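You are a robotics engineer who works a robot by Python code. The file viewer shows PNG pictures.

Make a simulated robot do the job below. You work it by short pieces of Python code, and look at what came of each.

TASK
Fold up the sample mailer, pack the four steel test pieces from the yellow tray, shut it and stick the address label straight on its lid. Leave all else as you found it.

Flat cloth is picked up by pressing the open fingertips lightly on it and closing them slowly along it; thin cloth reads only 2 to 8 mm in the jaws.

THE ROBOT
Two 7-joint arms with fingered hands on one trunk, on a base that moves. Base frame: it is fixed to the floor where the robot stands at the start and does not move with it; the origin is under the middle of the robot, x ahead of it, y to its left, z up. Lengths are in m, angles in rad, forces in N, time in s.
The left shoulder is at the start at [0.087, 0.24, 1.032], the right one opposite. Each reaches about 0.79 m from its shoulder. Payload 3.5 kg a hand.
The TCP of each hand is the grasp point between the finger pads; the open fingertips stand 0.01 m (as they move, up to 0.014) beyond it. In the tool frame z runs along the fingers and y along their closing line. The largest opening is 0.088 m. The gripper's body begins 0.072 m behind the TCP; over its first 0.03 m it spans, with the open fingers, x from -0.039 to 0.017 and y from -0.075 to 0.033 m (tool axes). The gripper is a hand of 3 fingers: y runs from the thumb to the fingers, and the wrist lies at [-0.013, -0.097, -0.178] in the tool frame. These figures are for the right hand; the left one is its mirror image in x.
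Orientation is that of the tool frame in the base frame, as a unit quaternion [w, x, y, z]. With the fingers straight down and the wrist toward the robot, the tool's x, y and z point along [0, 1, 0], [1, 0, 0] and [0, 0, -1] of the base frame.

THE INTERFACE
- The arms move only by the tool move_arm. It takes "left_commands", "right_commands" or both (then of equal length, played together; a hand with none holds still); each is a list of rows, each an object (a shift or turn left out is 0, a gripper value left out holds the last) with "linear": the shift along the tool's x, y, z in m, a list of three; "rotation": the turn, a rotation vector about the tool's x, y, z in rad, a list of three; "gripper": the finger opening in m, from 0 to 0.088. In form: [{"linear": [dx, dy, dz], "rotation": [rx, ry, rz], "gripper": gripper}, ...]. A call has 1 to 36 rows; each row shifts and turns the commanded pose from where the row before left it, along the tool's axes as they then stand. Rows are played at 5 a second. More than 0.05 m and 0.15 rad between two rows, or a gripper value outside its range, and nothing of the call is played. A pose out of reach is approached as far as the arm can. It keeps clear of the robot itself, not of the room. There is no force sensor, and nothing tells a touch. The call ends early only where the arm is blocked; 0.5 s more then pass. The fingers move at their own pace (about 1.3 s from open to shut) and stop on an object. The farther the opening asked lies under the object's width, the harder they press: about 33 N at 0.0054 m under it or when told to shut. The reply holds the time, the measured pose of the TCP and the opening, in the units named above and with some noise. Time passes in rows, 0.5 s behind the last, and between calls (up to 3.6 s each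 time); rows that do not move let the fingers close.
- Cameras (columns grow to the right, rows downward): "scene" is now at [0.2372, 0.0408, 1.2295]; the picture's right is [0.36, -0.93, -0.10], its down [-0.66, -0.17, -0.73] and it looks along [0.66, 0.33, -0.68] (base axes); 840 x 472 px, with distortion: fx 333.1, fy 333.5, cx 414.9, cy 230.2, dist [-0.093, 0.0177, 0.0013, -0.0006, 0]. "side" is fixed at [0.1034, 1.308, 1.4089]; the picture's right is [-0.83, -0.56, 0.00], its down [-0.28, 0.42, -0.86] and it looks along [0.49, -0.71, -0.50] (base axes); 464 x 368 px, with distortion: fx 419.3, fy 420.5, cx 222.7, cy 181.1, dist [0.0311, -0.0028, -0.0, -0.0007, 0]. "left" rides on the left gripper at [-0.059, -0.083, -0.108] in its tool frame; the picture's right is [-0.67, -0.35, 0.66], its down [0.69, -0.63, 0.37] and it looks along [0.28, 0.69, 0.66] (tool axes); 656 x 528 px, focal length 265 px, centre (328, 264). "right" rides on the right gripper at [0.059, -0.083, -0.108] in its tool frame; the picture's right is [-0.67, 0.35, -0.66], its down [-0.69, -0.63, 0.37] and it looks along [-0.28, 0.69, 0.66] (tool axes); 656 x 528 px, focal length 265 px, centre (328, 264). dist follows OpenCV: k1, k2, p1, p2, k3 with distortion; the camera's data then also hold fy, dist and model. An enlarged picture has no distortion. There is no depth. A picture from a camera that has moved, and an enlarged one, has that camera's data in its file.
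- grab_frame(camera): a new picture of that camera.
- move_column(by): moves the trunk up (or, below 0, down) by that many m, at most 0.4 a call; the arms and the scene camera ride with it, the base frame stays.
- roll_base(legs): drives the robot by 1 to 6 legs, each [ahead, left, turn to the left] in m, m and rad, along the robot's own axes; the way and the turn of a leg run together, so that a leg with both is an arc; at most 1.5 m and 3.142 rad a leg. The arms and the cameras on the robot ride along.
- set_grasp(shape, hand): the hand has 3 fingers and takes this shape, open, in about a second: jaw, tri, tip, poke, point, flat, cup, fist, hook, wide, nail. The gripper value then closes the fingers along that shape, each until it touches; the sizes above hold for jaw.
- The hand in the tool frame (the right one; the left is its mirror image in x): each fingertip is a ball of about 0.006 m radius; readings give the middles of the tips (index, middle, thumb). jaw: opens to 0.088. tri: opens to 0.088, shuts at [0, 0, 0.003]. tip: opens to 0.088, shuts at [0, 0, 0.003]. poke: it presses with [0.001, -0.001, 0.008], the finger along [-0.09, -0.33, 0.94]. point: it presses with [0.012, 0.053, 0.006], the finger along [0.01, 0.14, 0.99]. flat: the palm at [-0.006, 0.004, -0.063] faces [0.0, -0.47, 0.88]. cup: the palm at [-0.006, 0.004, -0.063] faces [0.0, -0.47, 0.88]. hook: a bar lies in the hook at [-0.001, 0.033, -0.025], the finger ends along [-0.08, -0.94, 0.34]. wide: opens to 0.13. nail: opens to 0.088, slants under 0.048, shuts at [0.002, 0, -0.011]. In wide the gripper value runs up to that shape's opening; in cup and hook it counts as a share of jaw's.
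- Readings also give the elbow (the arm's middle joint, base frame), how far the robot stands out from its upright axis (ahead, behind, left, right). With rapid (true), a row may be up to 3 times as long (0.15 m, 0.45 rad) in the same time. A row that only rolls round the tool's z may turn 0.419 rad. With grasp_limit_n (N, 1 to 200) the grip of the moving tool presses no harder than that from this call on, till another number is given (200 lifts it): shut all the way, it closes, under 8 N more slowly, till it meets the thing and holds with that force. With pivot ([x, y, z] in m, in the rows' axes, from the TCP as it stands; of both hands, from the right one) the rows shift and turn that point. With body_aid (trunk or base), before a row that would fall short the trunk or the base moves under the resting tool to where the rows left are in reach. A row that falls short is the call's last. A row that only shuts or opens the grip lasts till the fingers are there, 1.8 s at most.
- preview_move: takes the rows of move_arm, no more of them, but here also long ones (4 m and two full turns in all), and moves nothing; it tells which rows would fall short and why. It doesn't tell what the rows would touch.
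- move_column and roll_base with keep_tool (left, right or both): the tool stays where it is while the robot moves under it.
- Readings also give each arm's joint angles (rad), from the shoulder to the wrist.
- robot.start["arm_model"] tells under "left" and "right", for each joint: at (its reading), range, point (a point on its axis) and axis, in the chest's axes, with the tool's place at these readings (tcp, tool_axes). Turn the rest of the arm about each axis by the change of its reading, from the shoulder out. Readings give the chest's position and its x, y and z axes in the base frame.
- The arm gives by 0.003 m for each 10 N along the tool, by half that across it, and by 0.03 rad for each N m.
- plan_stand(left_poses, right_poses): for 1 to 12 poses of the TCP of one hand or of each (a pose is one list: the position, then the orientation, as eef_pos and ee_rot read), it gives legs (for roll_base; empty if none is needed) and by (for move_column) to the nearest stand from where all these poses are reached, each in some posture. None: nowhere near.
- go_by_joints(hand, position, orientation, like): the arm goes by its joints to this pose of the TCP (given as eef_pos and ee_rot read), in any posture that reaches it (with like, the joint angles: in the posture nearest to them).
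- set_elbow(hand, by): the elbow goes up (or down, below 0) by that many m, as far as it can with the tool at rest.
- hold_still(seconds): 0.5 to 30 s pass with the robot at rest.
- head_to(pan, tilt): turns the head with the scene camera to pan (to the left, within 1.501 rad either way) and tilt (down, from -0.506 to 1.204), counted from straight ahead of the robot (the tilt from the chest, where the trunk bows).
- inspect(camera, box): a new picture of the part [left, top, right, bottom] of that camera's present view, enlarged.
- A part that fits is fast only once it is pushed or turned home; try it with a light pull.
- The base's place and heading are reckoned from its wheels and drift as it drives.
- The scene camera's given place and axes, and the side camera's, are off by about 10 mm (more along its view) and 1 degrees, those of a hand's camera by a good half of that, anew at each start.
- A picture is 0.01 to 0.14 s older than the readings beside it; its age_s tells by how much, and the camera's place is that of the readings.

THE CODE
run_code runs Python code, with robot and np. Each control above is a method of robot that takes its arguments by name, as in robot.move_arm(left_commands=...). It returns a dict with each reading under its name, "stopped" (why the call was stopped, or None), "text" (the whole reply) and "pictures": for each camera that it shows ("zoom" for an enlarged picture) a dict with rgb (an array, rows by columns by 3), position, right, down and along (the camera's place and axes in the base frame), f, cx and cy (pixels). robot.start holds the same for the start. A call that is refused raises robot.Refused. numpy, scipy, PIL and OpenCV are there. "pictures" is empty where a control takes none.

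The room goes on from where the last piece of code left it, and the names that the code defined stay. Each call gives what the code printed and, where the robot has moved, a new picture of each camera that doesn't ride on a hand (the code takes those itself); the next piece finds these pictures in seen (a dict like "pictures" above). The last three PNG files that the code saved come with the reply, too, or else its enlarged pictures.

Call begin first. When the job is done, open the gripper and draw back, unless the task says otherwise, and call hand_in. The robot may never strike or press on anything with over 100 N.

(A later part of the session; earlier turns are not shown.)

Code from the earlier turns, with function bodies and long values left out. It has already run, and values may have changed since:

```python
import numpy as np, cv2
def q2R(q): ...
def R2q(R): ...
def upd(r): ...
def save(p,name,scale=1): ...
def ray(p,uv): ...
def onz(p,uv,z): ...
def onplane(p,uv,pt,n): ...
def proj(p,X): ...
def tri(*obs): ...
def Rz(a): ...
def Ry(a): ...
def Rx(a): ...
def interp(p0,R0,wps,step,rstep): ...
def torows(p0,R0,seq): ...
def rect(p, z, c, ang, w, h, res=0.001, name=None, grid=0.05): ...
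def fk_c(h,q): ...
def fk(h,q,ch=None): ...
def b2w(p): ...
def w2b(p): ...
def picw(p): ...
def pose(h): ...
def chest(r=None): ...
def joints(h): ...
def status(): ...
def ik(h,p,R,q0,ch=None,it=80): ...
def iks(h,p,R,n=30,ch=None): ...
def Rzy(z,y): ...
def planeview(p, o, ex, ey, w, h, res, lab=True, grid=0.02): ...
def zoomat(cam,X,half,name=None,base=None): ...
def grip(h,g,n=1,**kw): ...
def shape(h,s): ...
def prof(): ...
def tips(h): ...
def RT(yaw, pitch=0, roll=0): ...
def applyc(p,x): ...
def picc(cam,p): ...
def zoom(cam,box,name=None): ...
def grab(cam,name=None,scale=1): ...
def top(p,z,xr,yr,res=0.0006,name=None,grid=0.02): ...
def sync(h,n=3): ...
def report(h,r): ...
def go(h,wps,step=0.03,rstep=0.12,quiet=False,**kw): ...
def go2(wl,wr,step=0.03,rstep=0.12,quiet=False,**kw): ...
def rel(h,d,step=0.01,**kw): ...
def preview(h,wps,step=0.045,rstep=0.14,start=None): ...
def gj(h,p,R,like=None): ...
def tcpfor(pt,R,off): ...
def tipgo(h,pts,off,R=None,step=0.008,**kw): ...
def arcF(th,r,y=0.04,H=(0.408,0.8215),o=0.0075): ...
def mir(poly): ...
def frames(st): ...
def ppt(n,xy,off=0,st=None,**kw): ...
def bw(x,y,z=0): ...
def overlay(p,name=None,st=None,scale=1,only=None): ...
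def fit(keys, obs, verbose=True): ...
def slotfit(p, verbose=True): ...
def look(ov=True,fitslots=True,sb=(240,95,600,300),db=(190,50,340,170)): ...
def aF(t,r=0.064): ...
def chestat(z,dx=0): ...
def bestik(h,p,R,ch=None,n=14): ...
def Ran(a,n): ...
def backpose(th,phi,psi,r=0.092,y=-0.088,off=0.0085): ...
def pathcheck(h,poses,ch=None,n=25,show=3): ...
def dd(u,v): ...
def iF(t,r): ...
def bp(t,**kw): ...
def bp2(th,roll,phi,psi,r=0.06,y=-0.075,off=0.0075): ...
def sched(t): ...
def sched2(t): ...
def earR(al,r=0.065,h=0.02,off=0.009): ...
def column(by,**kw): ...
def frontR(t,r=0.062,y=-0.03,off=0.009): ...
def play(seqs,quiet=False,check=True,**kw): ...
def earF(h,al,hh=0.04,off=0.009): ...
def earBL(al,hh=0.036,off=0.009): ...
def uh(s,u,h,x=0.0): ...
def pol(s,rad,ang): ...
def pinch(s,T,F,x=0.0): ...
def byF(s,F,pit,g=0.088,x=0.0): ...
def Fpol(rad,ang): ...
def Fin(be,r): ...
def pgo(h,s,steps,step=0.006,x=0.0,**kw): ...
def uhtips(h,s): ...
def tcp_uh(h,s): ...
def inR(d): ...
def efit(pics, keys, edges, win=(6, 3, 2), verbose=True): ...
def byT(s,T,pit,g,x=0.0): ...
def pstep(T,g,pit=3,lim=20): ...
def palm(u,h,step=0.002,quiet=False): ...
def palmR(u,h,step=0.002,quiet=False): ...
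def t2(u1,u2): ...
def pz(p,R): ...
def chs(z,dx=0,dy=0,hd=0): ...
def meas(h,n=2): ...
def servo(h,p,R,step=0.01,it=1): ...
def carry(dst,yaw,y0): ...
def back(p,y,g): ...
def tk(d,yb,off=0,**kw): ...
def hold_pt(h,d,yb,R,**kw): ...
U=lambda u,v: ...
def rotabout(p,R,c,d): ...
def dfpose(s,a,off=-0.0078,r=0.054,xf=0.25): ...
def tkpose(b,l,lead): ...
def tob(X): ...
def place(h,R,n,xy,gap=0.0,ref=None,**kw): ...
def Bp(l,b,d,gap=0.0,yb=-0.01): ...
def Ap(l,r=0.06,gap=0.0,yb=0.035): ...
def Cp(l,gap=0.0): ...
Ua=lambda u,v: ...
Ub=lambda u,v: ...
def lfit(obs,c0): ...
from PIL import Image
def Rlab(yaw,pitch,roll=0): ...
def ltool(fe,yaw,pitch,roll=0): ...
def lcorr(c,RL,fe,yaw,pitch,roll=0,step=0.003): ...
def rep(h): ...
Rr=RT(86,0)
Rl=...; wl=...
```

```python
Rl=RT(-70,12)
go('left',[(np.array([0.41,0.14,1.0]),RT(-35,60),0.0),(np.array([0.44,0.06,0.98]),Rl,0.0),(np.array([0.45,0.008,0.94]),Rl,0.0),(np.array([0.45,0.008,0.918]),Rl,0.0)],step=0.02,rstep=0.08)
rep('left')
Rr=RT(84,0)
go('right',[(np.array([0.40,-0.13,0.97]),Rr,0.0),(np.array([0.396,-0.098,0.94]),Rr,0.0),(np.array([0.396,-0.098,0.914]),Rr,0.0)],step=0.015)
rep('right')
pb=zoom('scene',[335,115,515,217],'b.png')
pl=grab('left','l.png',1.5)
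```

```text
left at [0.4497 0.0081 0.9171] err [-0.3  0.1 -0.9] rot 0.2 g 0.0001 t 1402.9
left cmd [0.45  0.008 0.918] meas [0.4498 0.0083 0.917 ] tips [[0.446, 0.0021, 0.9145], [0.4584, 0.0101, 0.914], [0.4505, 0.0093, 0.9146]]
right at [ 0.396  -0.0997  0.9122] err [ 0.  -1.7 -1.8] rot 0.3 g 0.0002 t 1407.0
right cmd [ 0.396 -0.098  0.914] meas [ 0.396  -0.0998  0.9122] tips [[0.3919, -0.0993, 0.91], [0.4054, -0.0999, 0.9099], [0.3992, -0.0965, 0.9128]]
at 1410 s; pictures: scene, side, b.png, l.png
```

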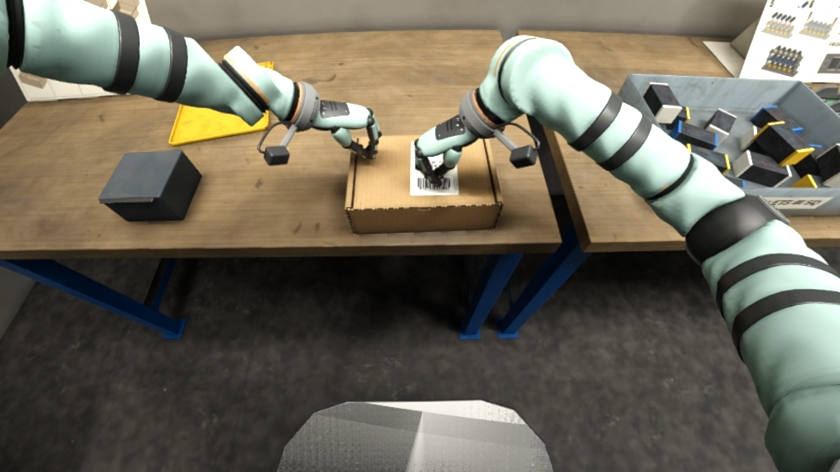

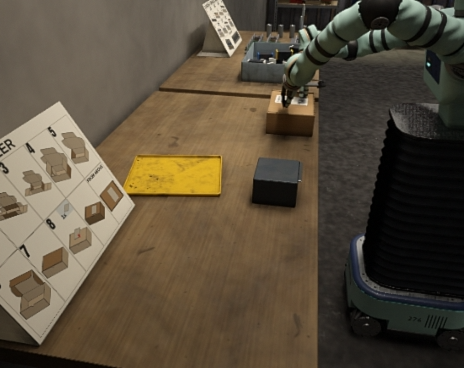

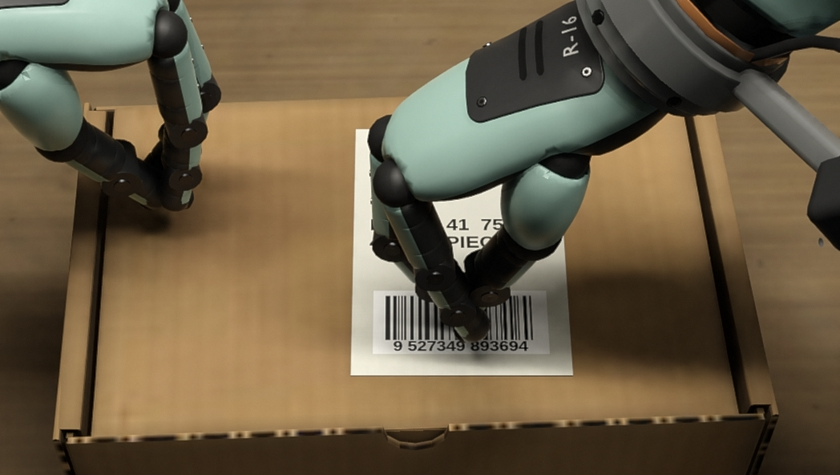

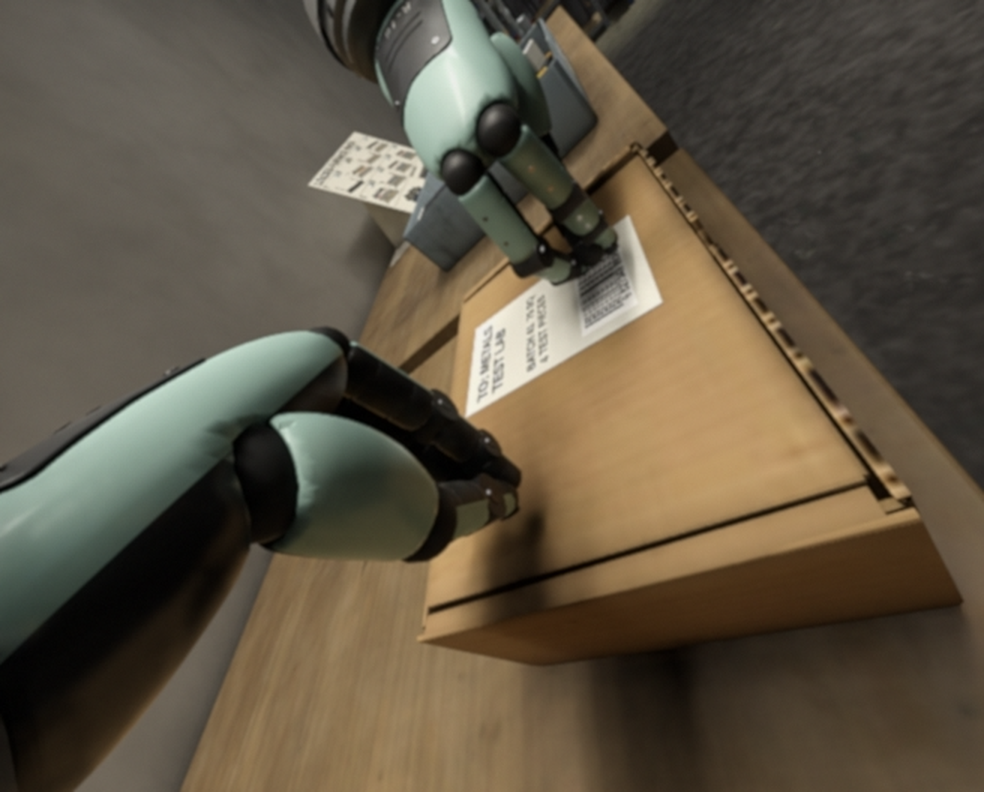

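```python
for z in (0.909,0.906,0.9035):
    go('left',[(np.array([0.45,0.008,z]),Rl)],step=0.003,quiet=True); rep('left')
for z in (0.908,0.906,0.904):
    go('right',[(np.array([0.396,-0.098,z]),Rr)],step=0.003,quiet=True); rep('right')
pb0=zoom('scene',[335,115,515,217],'b0.png')
go('right',[(np.array([0.396,-0.1045,0.904]),Rr)],step=0.001,quiet=True); rep('right'); rep('left')
pb=zoom('scene',[335,115,515,217],'b.png')
```

```text
left cmd [0.45  0.008 0.909] meas [0.4512 0.0067 0.9088] tips [[0.4473, 0.0003, 0.9065], [0.4597, 0.0083, 0.906], [0.4518, 0.0075, 0.9066]]
left cmd [0.45  0.008 0.906] meas [0.4501 0.0075 0.9062] tips [[0.4462, 0.0011, 0.9039], [0.4586, 0.0091, 0.9034], [0.4507, 0.0082, 0.9041]]
left cmd [0.45   0.008  0.9035] meas [0.4499 0.0075 0.9059] tips [[0.4461, 0.001, 0.9036], [0.4594, 0.0095, 0.9036], [0.4506, 0.0082, 0.9038]]
right cmd [ 0.396 -0.098  0.908] meas [ 0.3949 -0.0991  0.9069] tips [[0.3898, -0.1054, 0.9079], [0.4029, -0.1069, 0.9093], [0.3986, -0.0846, 0.9122]]
right cmd [ 0.396 -0.098  0.906] meas [ 0.3958 -0.1     0.9047] tips [[0.3907, -0.1062, 0.9056], [0.4037, -0.1077, 0.907], [0.3994, -0.0854, 0.9099]]
right cmd [ 0.396 -0.098  0.904] meas [ 0.3968 -0.1002  0.9037] tips [[0.3917, -0.1065, 0.9047], [0.4047, -0.1079, 0.9061], [0.4004, -0.0857, 0.909]]
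right cmd [ 0.396  -0.1045  0.904 ] meas [ 0.3966 -0.1056  0.9025] tips [[0.3915, -0.1119, 0.9034], [0.4045, -0.1134, 0.9048], [0.4002, -0.0911, 0.9077]]
left cmd [0.45   0.008  0.9035] meas [0.45   0.0073 0.9059] tips [[0.4461, 0.0009, 0.9036], [0.4594, 0.0094, 0.9036], [0.4507, 0.0081, 0.9038]]
at 1430 s; pictures: scene, side, b0.png, b.png
```

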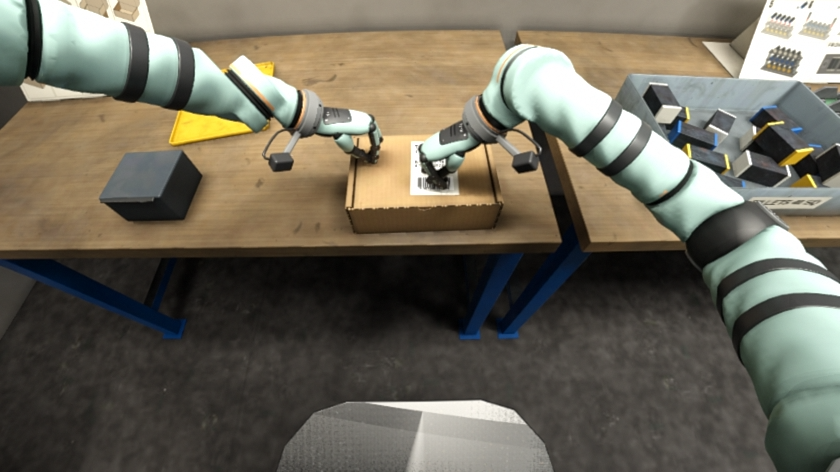

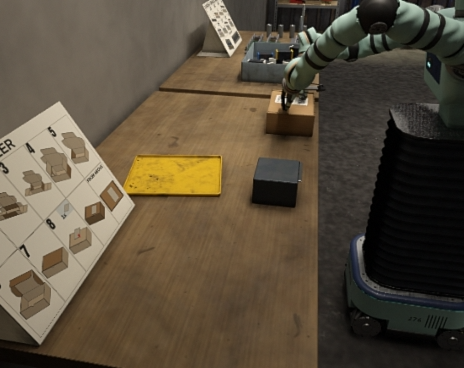

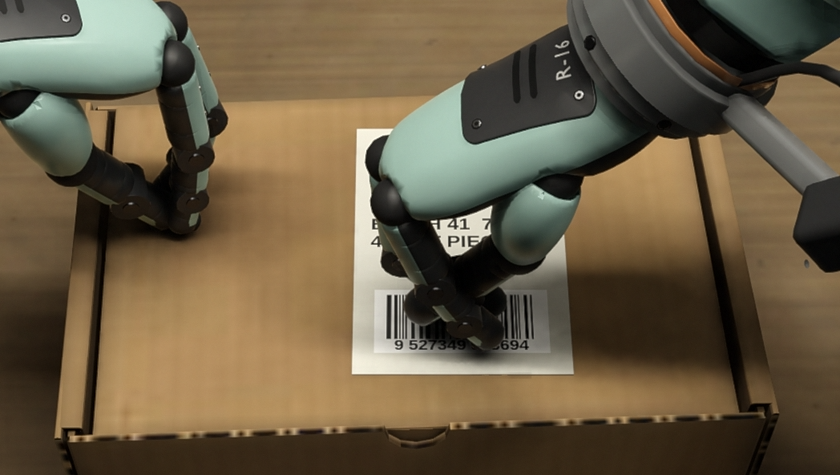

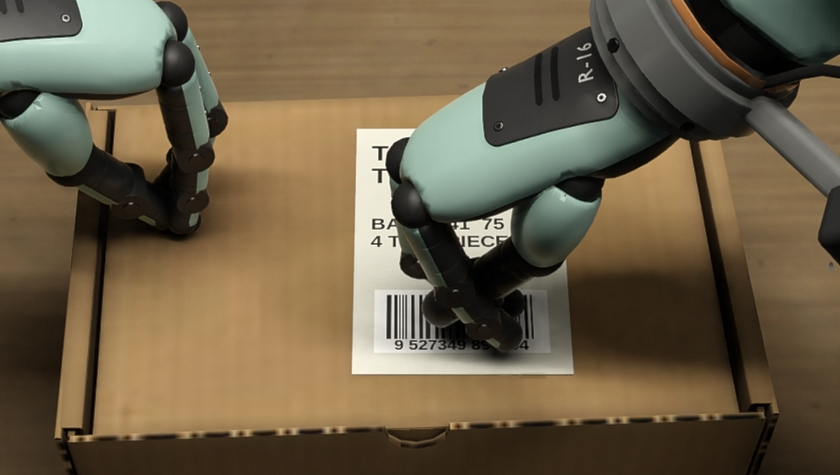

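```python
go('right',[(np.array([0.396,-0.098,0.93]),Rr)],step=0.01,quiet=True)
grip('right',0.025,4); grip('right',0.010,4); rep('right')
for z in (0.908,0.905,0.9035,0.902):
    go('right',[(np.array([0.396,-0.098,z]),Rr)],step=0.004,quiet=True); rep('right')
pb0=zoom('scene',[335,115,515,217],'b0.png')
go('right',[(np.array([0.396,-0.1055,0.902]),Rr)],step=0.001,quiet=True); rep('right'); rep('left')
pb=zoom('scene',[335,115,515,217],'b.png')
```

```text
right cmd [ 0.396 -0.098  0.93 ] meas [ 0.3963 -0.0994  0.9284] tips [[0.3906, -0.1023, 0.9293], [0.4047, -0.1028, 0.9324], [0.3985, -0.0901, 0.9338]]
right cmd [ 0.396 -0.098  0.908] meas [ 0.3951 -0.1008  0.907 ] tips [[0.3893, -0.1036, 0.908], [0.4034, -0.1041, 0.9111], [0.3972, -0.0914, 0.9125]]
right cmd [ 0.396 -0.098  0.905] meas [ 0.3968 -0.0997  0.9033] tips [[0.3911, -0.1025, 0.9043], [0.4052, -0.103, 0.9074], [0.399, -0.0903, 0.9088]]
right cmd [ 0.396  -0.098   0.9035] meas [ 0.3956 -0.0984  0.9016] tips [[0.3898, -0.1012, 0.9025], [0.4039, -0.1017, 0.9056], [0.3977, -0.089, 0.907]]
right cmd [ 0.396 -0.098  0.902] meas [ 0.3958 -0.0985  0.9009] tips [[0.391, -0.1005, 0.9028], [0.4042, -0.1024, 0.9044], [0.398, -0.0892, 0.9063]]
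right cmd [ 0.396  -0.1055  0.902 ] meas [ 0.3972 -0.1058  0.9004] tips [[0.3924, -0.1078, 0.9023], [0.4056, -0.1097, 0.9039], [0.3994, -0.0965, 0.9058]]
left cmd [0.45   0.008  0.9035] meas [0.4499 0.0071 0.9058] tips [[0.4461, 0.0007, 0.9035], [0.4594, 0.0092, 0.9035], [0.4499, 0.0077, 0.9045]]
at 1449 s; pictures: scene, side, b0.png, b.png
```

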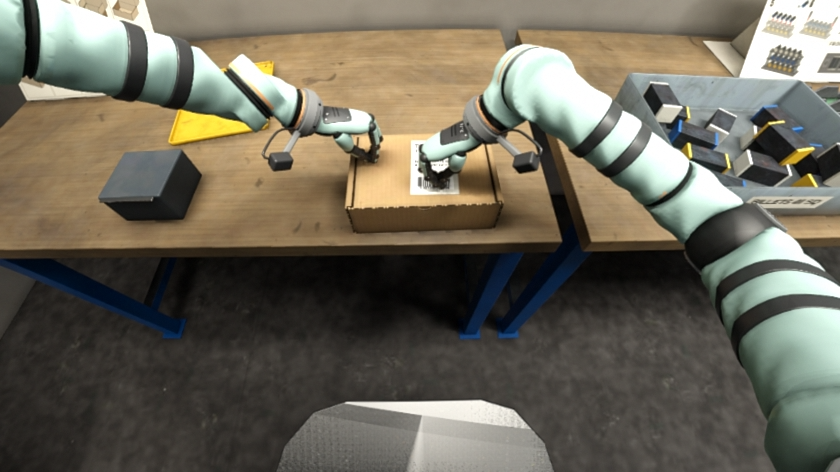

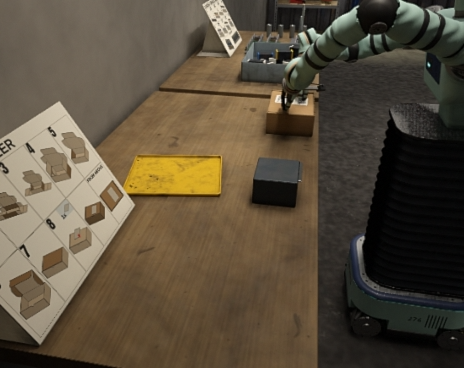

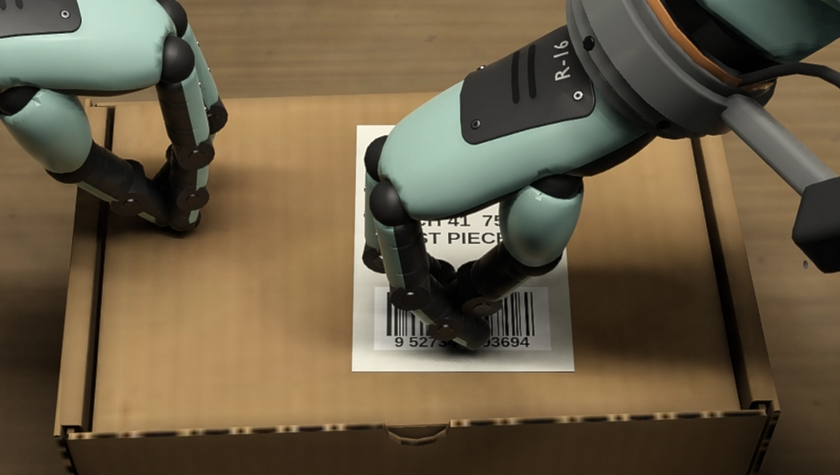

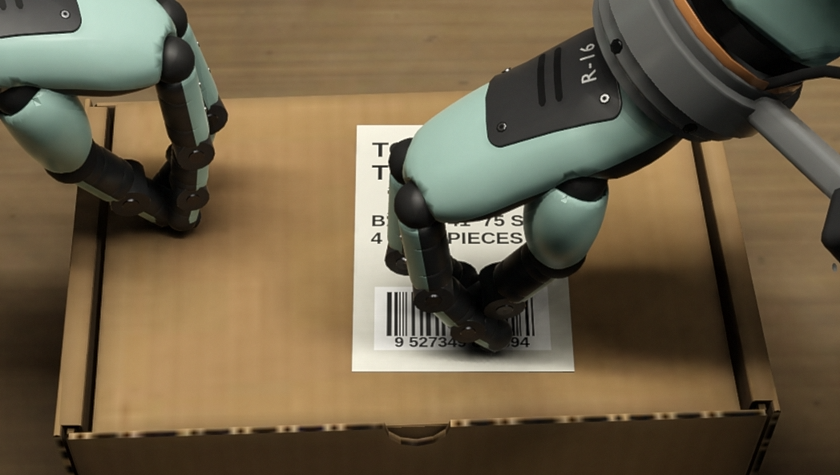

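```python
go('right',[(np.array([0.396,-0.105,0.94]),Rr)],step=0.01,quiet=True)
grip('right',0.07,8); rep('right'); status()
grip('right',0.03,6); rep('right')
pb=zoom('scene',[335,115,515,217],'b.png')
```

```text
right cmd [ 0.396 -0.105  0.94 ] meas [ 0.3963 -0.1056  0.9382] tips [[0.396, -0.0644, 0.9353], [0.4095, -0.0662, 0.936], [0.3917, -0.1481, 0.9364]]
left [0.45   0.0071 0.9058] z [ 0.07 -0.2  -0.98] y [ 0.34 -0.92  0.21] g 0.0001 jaw j [ 2.05  0.87 -2.29  1.66  0.47  0.35  1.16] el [0.25 0.28 1.25]
right [ 0.3963 -0.1056  0.9382] z [ 0. -0. -1.] y [ 0.11  0.99 -0.  ] g 0.0679 jaw j [ 1.16  0.71 -0.71  1.73  1.95 -1.59  0.06] el [ 0.23 -0.42  1.03]
t 1453.2 chest [-0.0752 -0.0609  1.1283] base [0.2139, -0.2011, 0.408] stopped None
right cmd [ 0.396 -0.105  0.94 ] meas [ 0.3963 -0.1056  0.9382] tips [[0.3933, -0.0847, 0.9354], [0.4076, -0.0853, 0.9343], [0.3934, -0.1276, 0.9353]]
at 1456 s; pictures: scene, side, b.png
```

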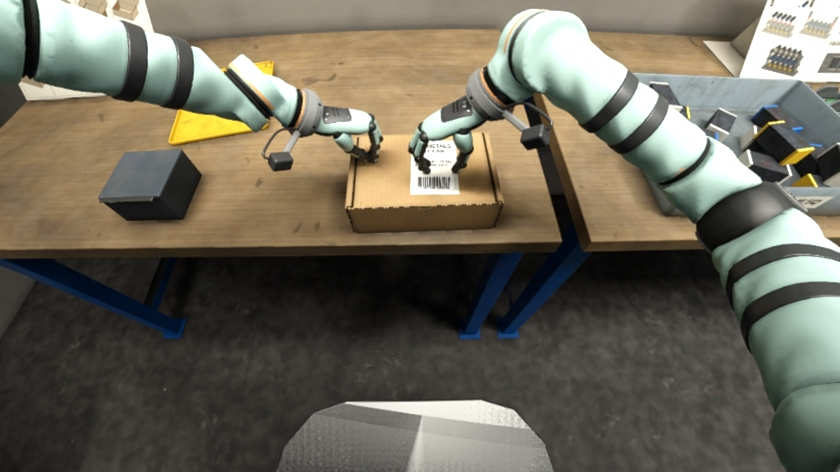

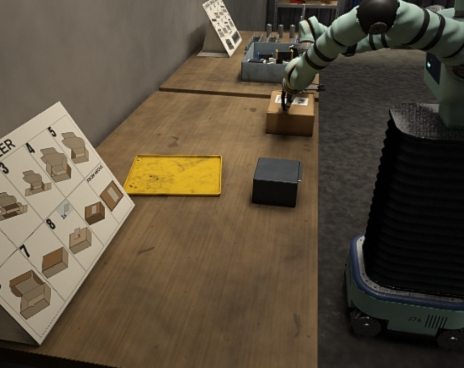

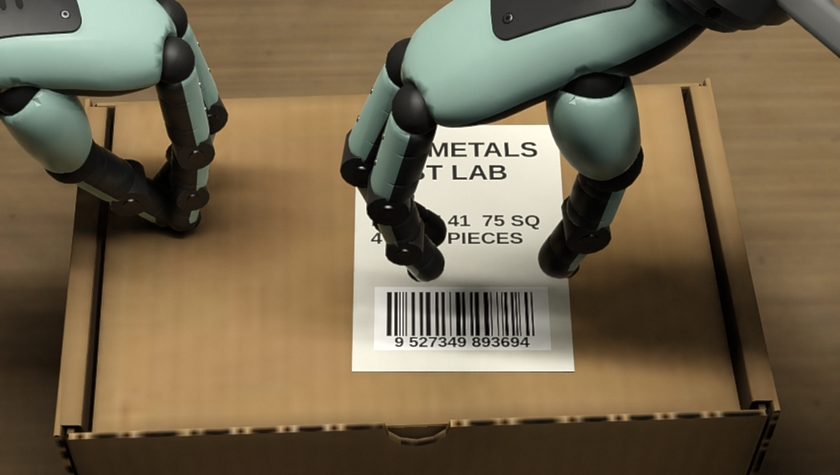

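```python
for z in (0.909,0.906,0.904):
    go('right',[(np.array([0.393,-0.094,z]),Rr)],step=0.008,quiet=True); rep('right')
pb0=zoom('scene',[335,115,515,217],'b0.png')
go('right',[(np.array([0.393,-0.102,0.904]),Rr)],step=0.001,quiet=True); rep('right'); rep('left')
pb=zoom('scene',[335,115,515,217],'b.png')
```

```text
right cmd [ 0.393 -0.094  0.909] meas [ 0.3935 -0.0947  0.907 ] tips [[0.3904, -0.0737, 0.9043], [0.4048, -0.0744, 0.9032], [0.3906, -0.1166, 0.9042]]
right cmd [ 0.393 -0.094  0.906] meas [ 0.3929 -0.0942  0.9035] tips [[0.3899, -0.0733, 0.9007], [0.4032, -0.075, 0.9004], [0.3902, -0.1162, 0.9006]]
right cmd [ 0.393 -0.094  0.904] meas [ 0.3928 -0.094   0.9031] tips [[0.3893, -0.073, 0.8999], [0.4032, -0.0748, 0.9], [0.3906, -0.1153, 0.9017]]
right cmd [ 0.393 -0.102  0.904] meas [ 0.3928 -0.1011  0.905 ] tips [[0.3897, -0.0801, 0.9017], [0.4041, -0.082, 0.9013], [0.3898, -0.1226, 0.9031]]
left cmd [0.45   0.008  0.9035] meas [0.4499 0.007  0.9057] tips [[0.446, 0.0006, 0.9034], [0.4593, 0.0091, 0.9034], [0.4499, 0.0076, 0.9044]]
at 1463 s; pictures: scene, side, b0.png, b.png
```

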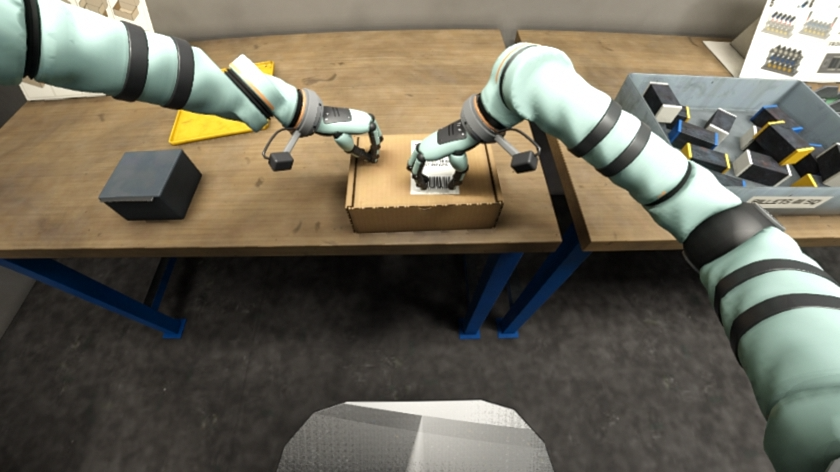

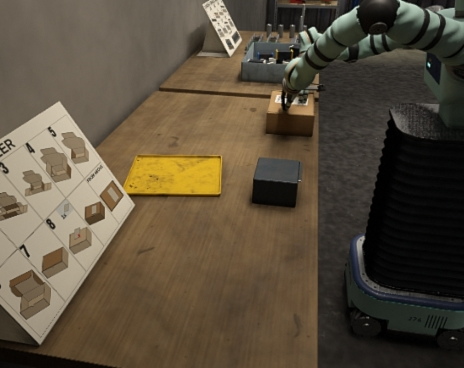

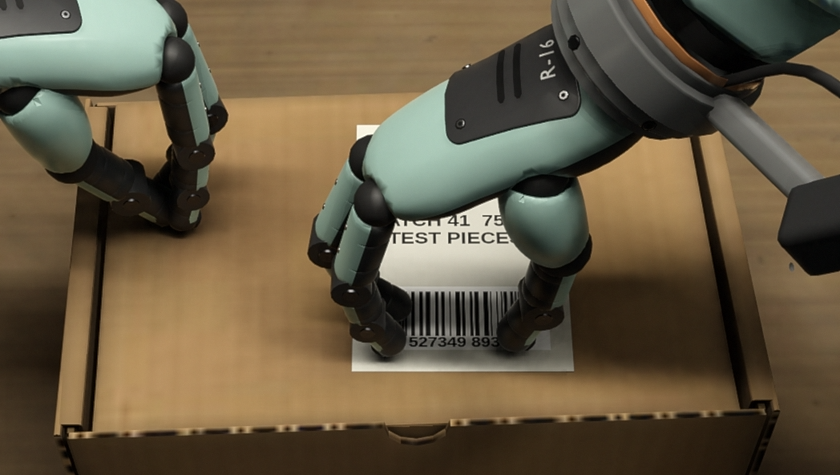

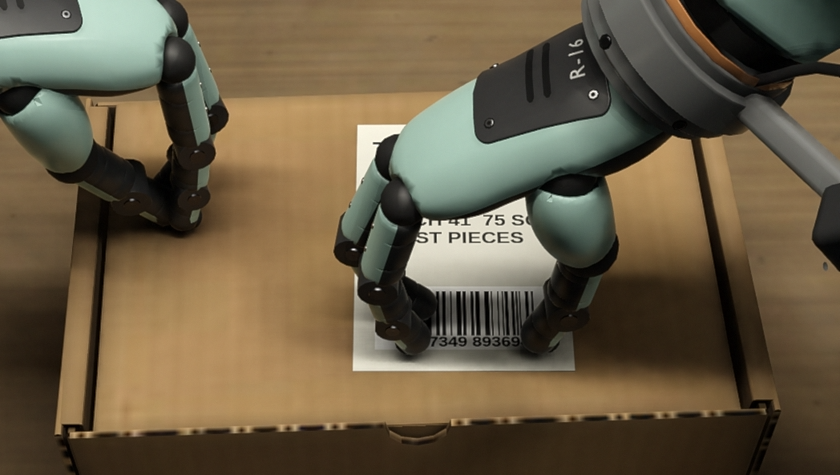

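```python
go('right',[(np.array([0.393,-0.10,0.917]),Rr)],step=0.006,quiet=True)
grip('right',0.014,3)
for x,z in ((0.393,0.902),(0.434,0.9035),(0.475,0.905)):
    go('right',[(np.array([x,-0.099,0.917]),Rr),(np.array([x,-0.099,z+0.004]),Rr)],step=0.01,quiet=True)
    go('right',[(np.array([x,-0.099,z]),Rr)],step=0.002,quiet=True)
    upd(robot.hold_still(seconds=0.8)); rep('right')
    go('right',[(np.array([x,-0.099,0.917]),Rr)],step=0.006,quiet=True)
go('right',[(np.array([0.47,-0.11,0.97]),Rr),(np.array([0.42,-0.22,1.0]),RT(78,3),0.06)],step=0.02)
go('left',[(np.array([0.45,0.008,0.93]),Rl),(np.array([0.45,0.03,0.98]),Rl,0.04),(np.array([0.44,0.13,1.0]),Rl,0.06)],step=0.015)
pb=zoom('scene',[335,115,515,217],'b.png')
pd=zoomat('side',np.array([0.43,-0.09,0.88]),39,'d.png')
```

```text
right cmd [ 0.393 -0.099  0.902] meas [ 0.3914 -0.0989  0.905 ] tips [[0.3874, -0.0855, 0.9029], [0.4008, -0.087, 0.9016], [0.3897, -0.1121, 0.9026]]
right cmd [ 0.434  -0.099   0.9035] meas [ 0.4331 -0.0996  0.9058] tips [[0.4289, -0.0865, 0.903], [0.4438, -0.0886, 0.903], [0.4312, -0.1129, 0.9029]]
right cmd [ 0.475 -0.099  0.905] meas [ 0.4762 -0.0999  0.9072] tips [[0.4727, -0.0859, 0.9041], [0.4865, -0.0889, 0.9042], [0.4751, -0.1141, 0.9039]]
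right at [ 0.4182 -0.2215  1.    ] err [-1.8 -1.5 -0. ] rot 0.3 g 0.06 t 1481.2
left at [0.4388 0.1277 0.9999] err [-1.2 -2.3 -0.1] rot 0.4 g 0.0618 t 1484.3
at 1484 s; pictures: scene, side, b.png, d.png
```

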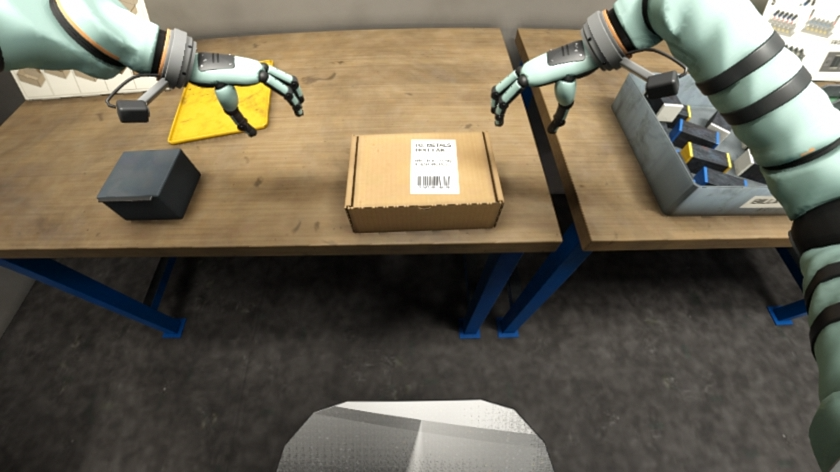

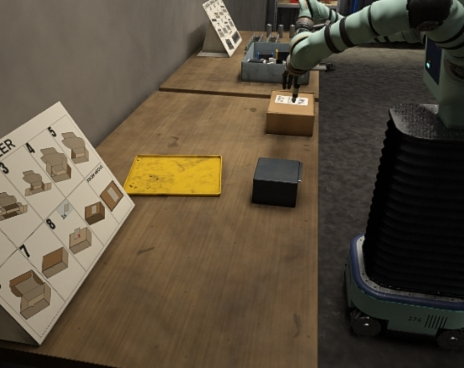

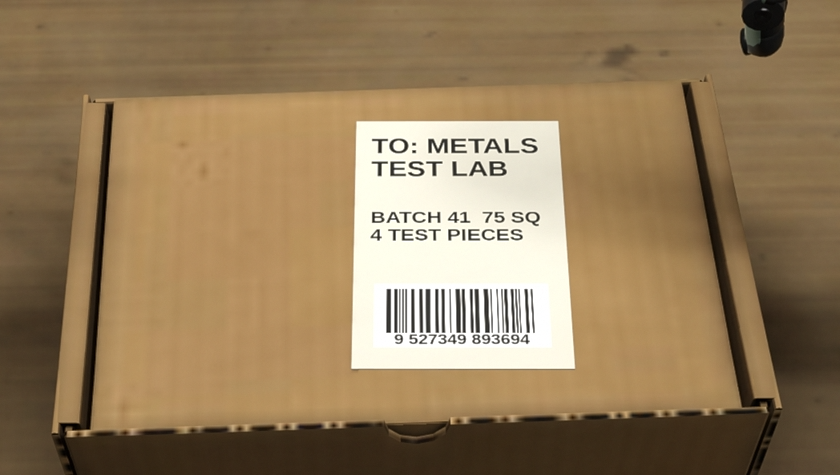

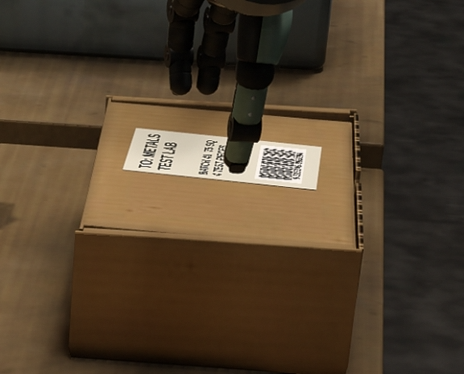

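```python
go('right',[(np.array([0.41,-0.24,1.03]),RT(75,5),0.088)]*2,step=0.02)
go('left',[(np.array([0.43,0.16,1.03]),Rl,0.088)]*2,step=0.02)
r=upd(robot.roll_base(legs=[[-0.15,0,0]])); print(r['stopped'])
upd(robot.head_to(pan=0.15,tilt=0.68))
upd(robot.hold_still(seconds=10))
status()
s0=np.asarray(robot.start['pictures']['side']['rgb']).astype(np.uint8)
s1=np.asarray(grab('side')['rgb']).astype(np.uint8)
Image.fromarray(np.concatenate([s0,s1],1)).resize((1624,644),Image.LANCZOS).save('cmp.png')
pb=zoomat('scene',np.array([0.436,-0.079,0.87]),80,'b.png')
pd=zoomat('side',np.array([0.43,-0.09,0.88]),39,'d.png')
```

```text
right at [ 0.4118 -0.2408  1.0284] err [ 1.8 -0.8 -1.6] rot 0.3 g 0.0819 t 1485.4
left at [0.4304 0.1587 1.0272] err [ 0.4 -1.3 -2.8] rot 0.4 g 0.0825 t 1486.7
None
left [0.2806 0.1596 1.0282] z [ 0.07 -0.2  -0.98] y [ 0.34 -0.92  0.21] g 0.0824 jaw j [ 2.2   1.4  -2.2   1.71 -0.43  0.81  1.64] el [-0.01  0.39  1.28]
right [ 0.2621 -0.2401  1.0286] z [ 0.02  0.08 -1.  ] y [0.26 0.96 0.08] g 0.0819 jaw j [ 1.09  1.06 -0.46  1.75  2.26 -1.65  0.01] el [ 0.04 -0.51  1.08]
t 1499.8 chest [-0.2246 -0.0619  1.13  ] base [0.0712, -0.2604, 0.409] stopped None
at 1500 s; pictures: scene, side, cmp.png, b.png, d.png
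```

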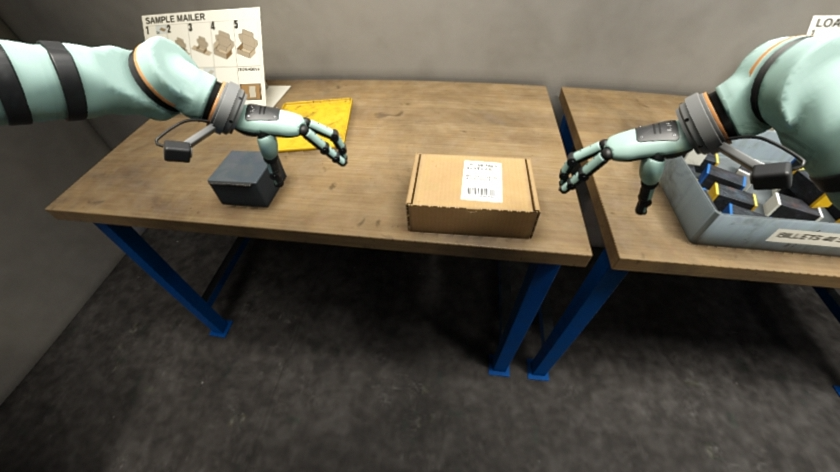

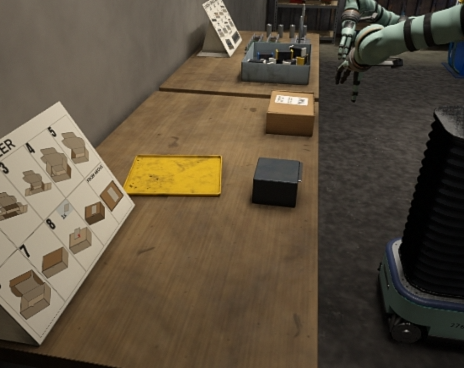

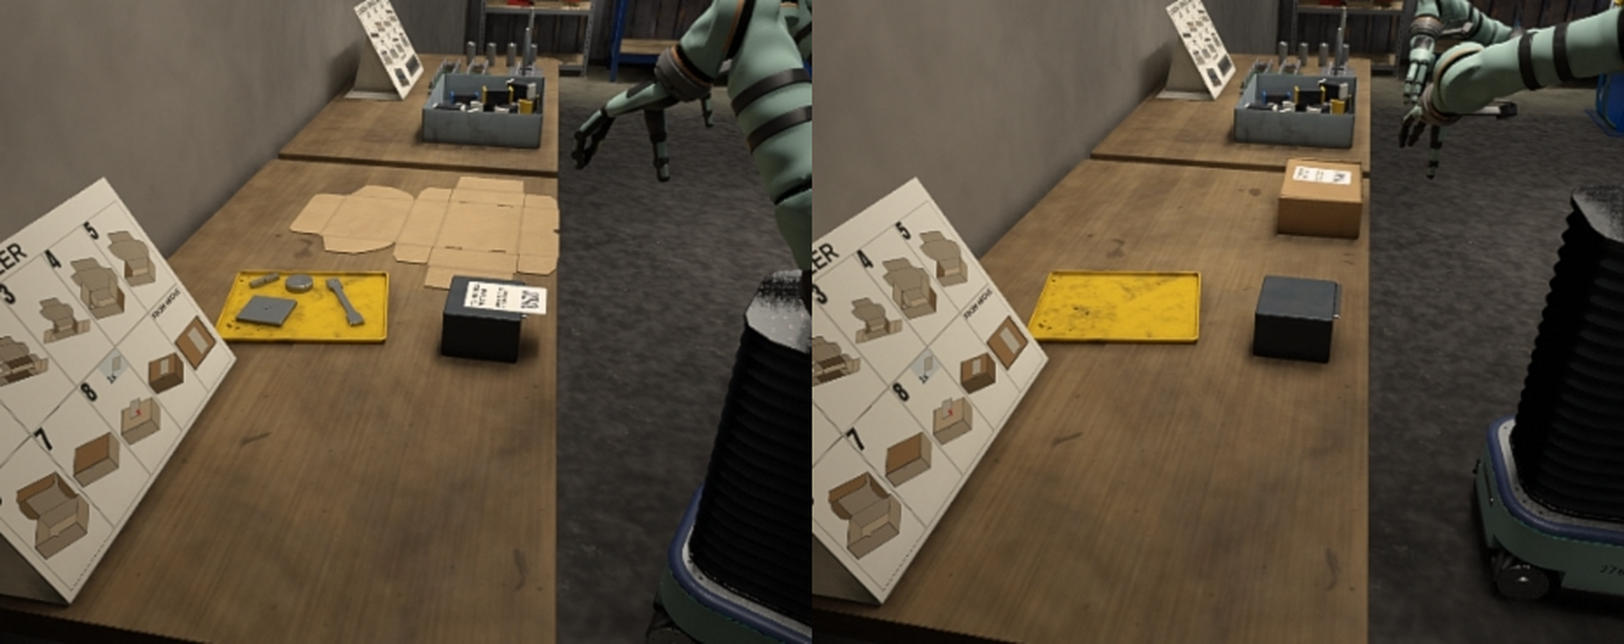

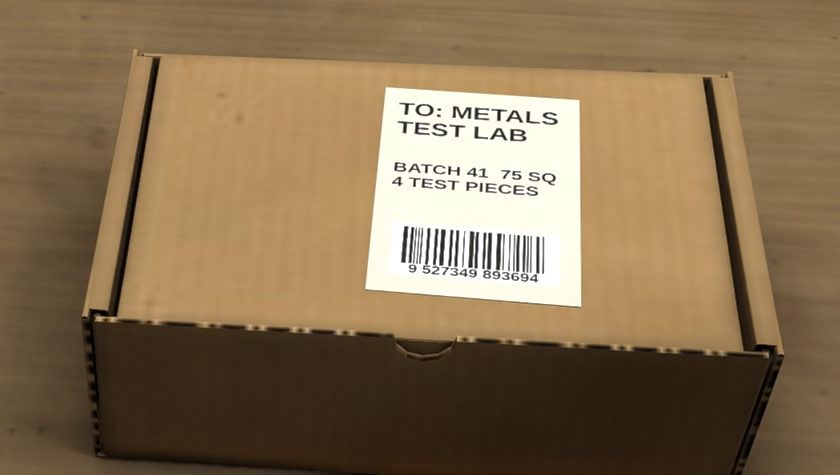

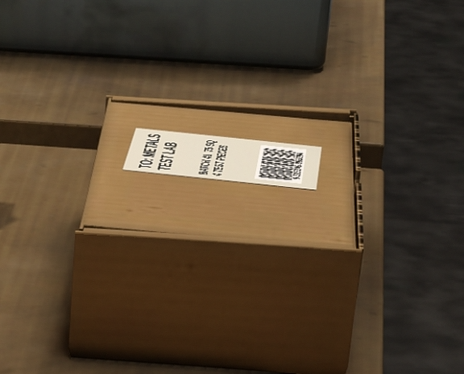

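Request:
hand_in()

```text
Handed in.
```

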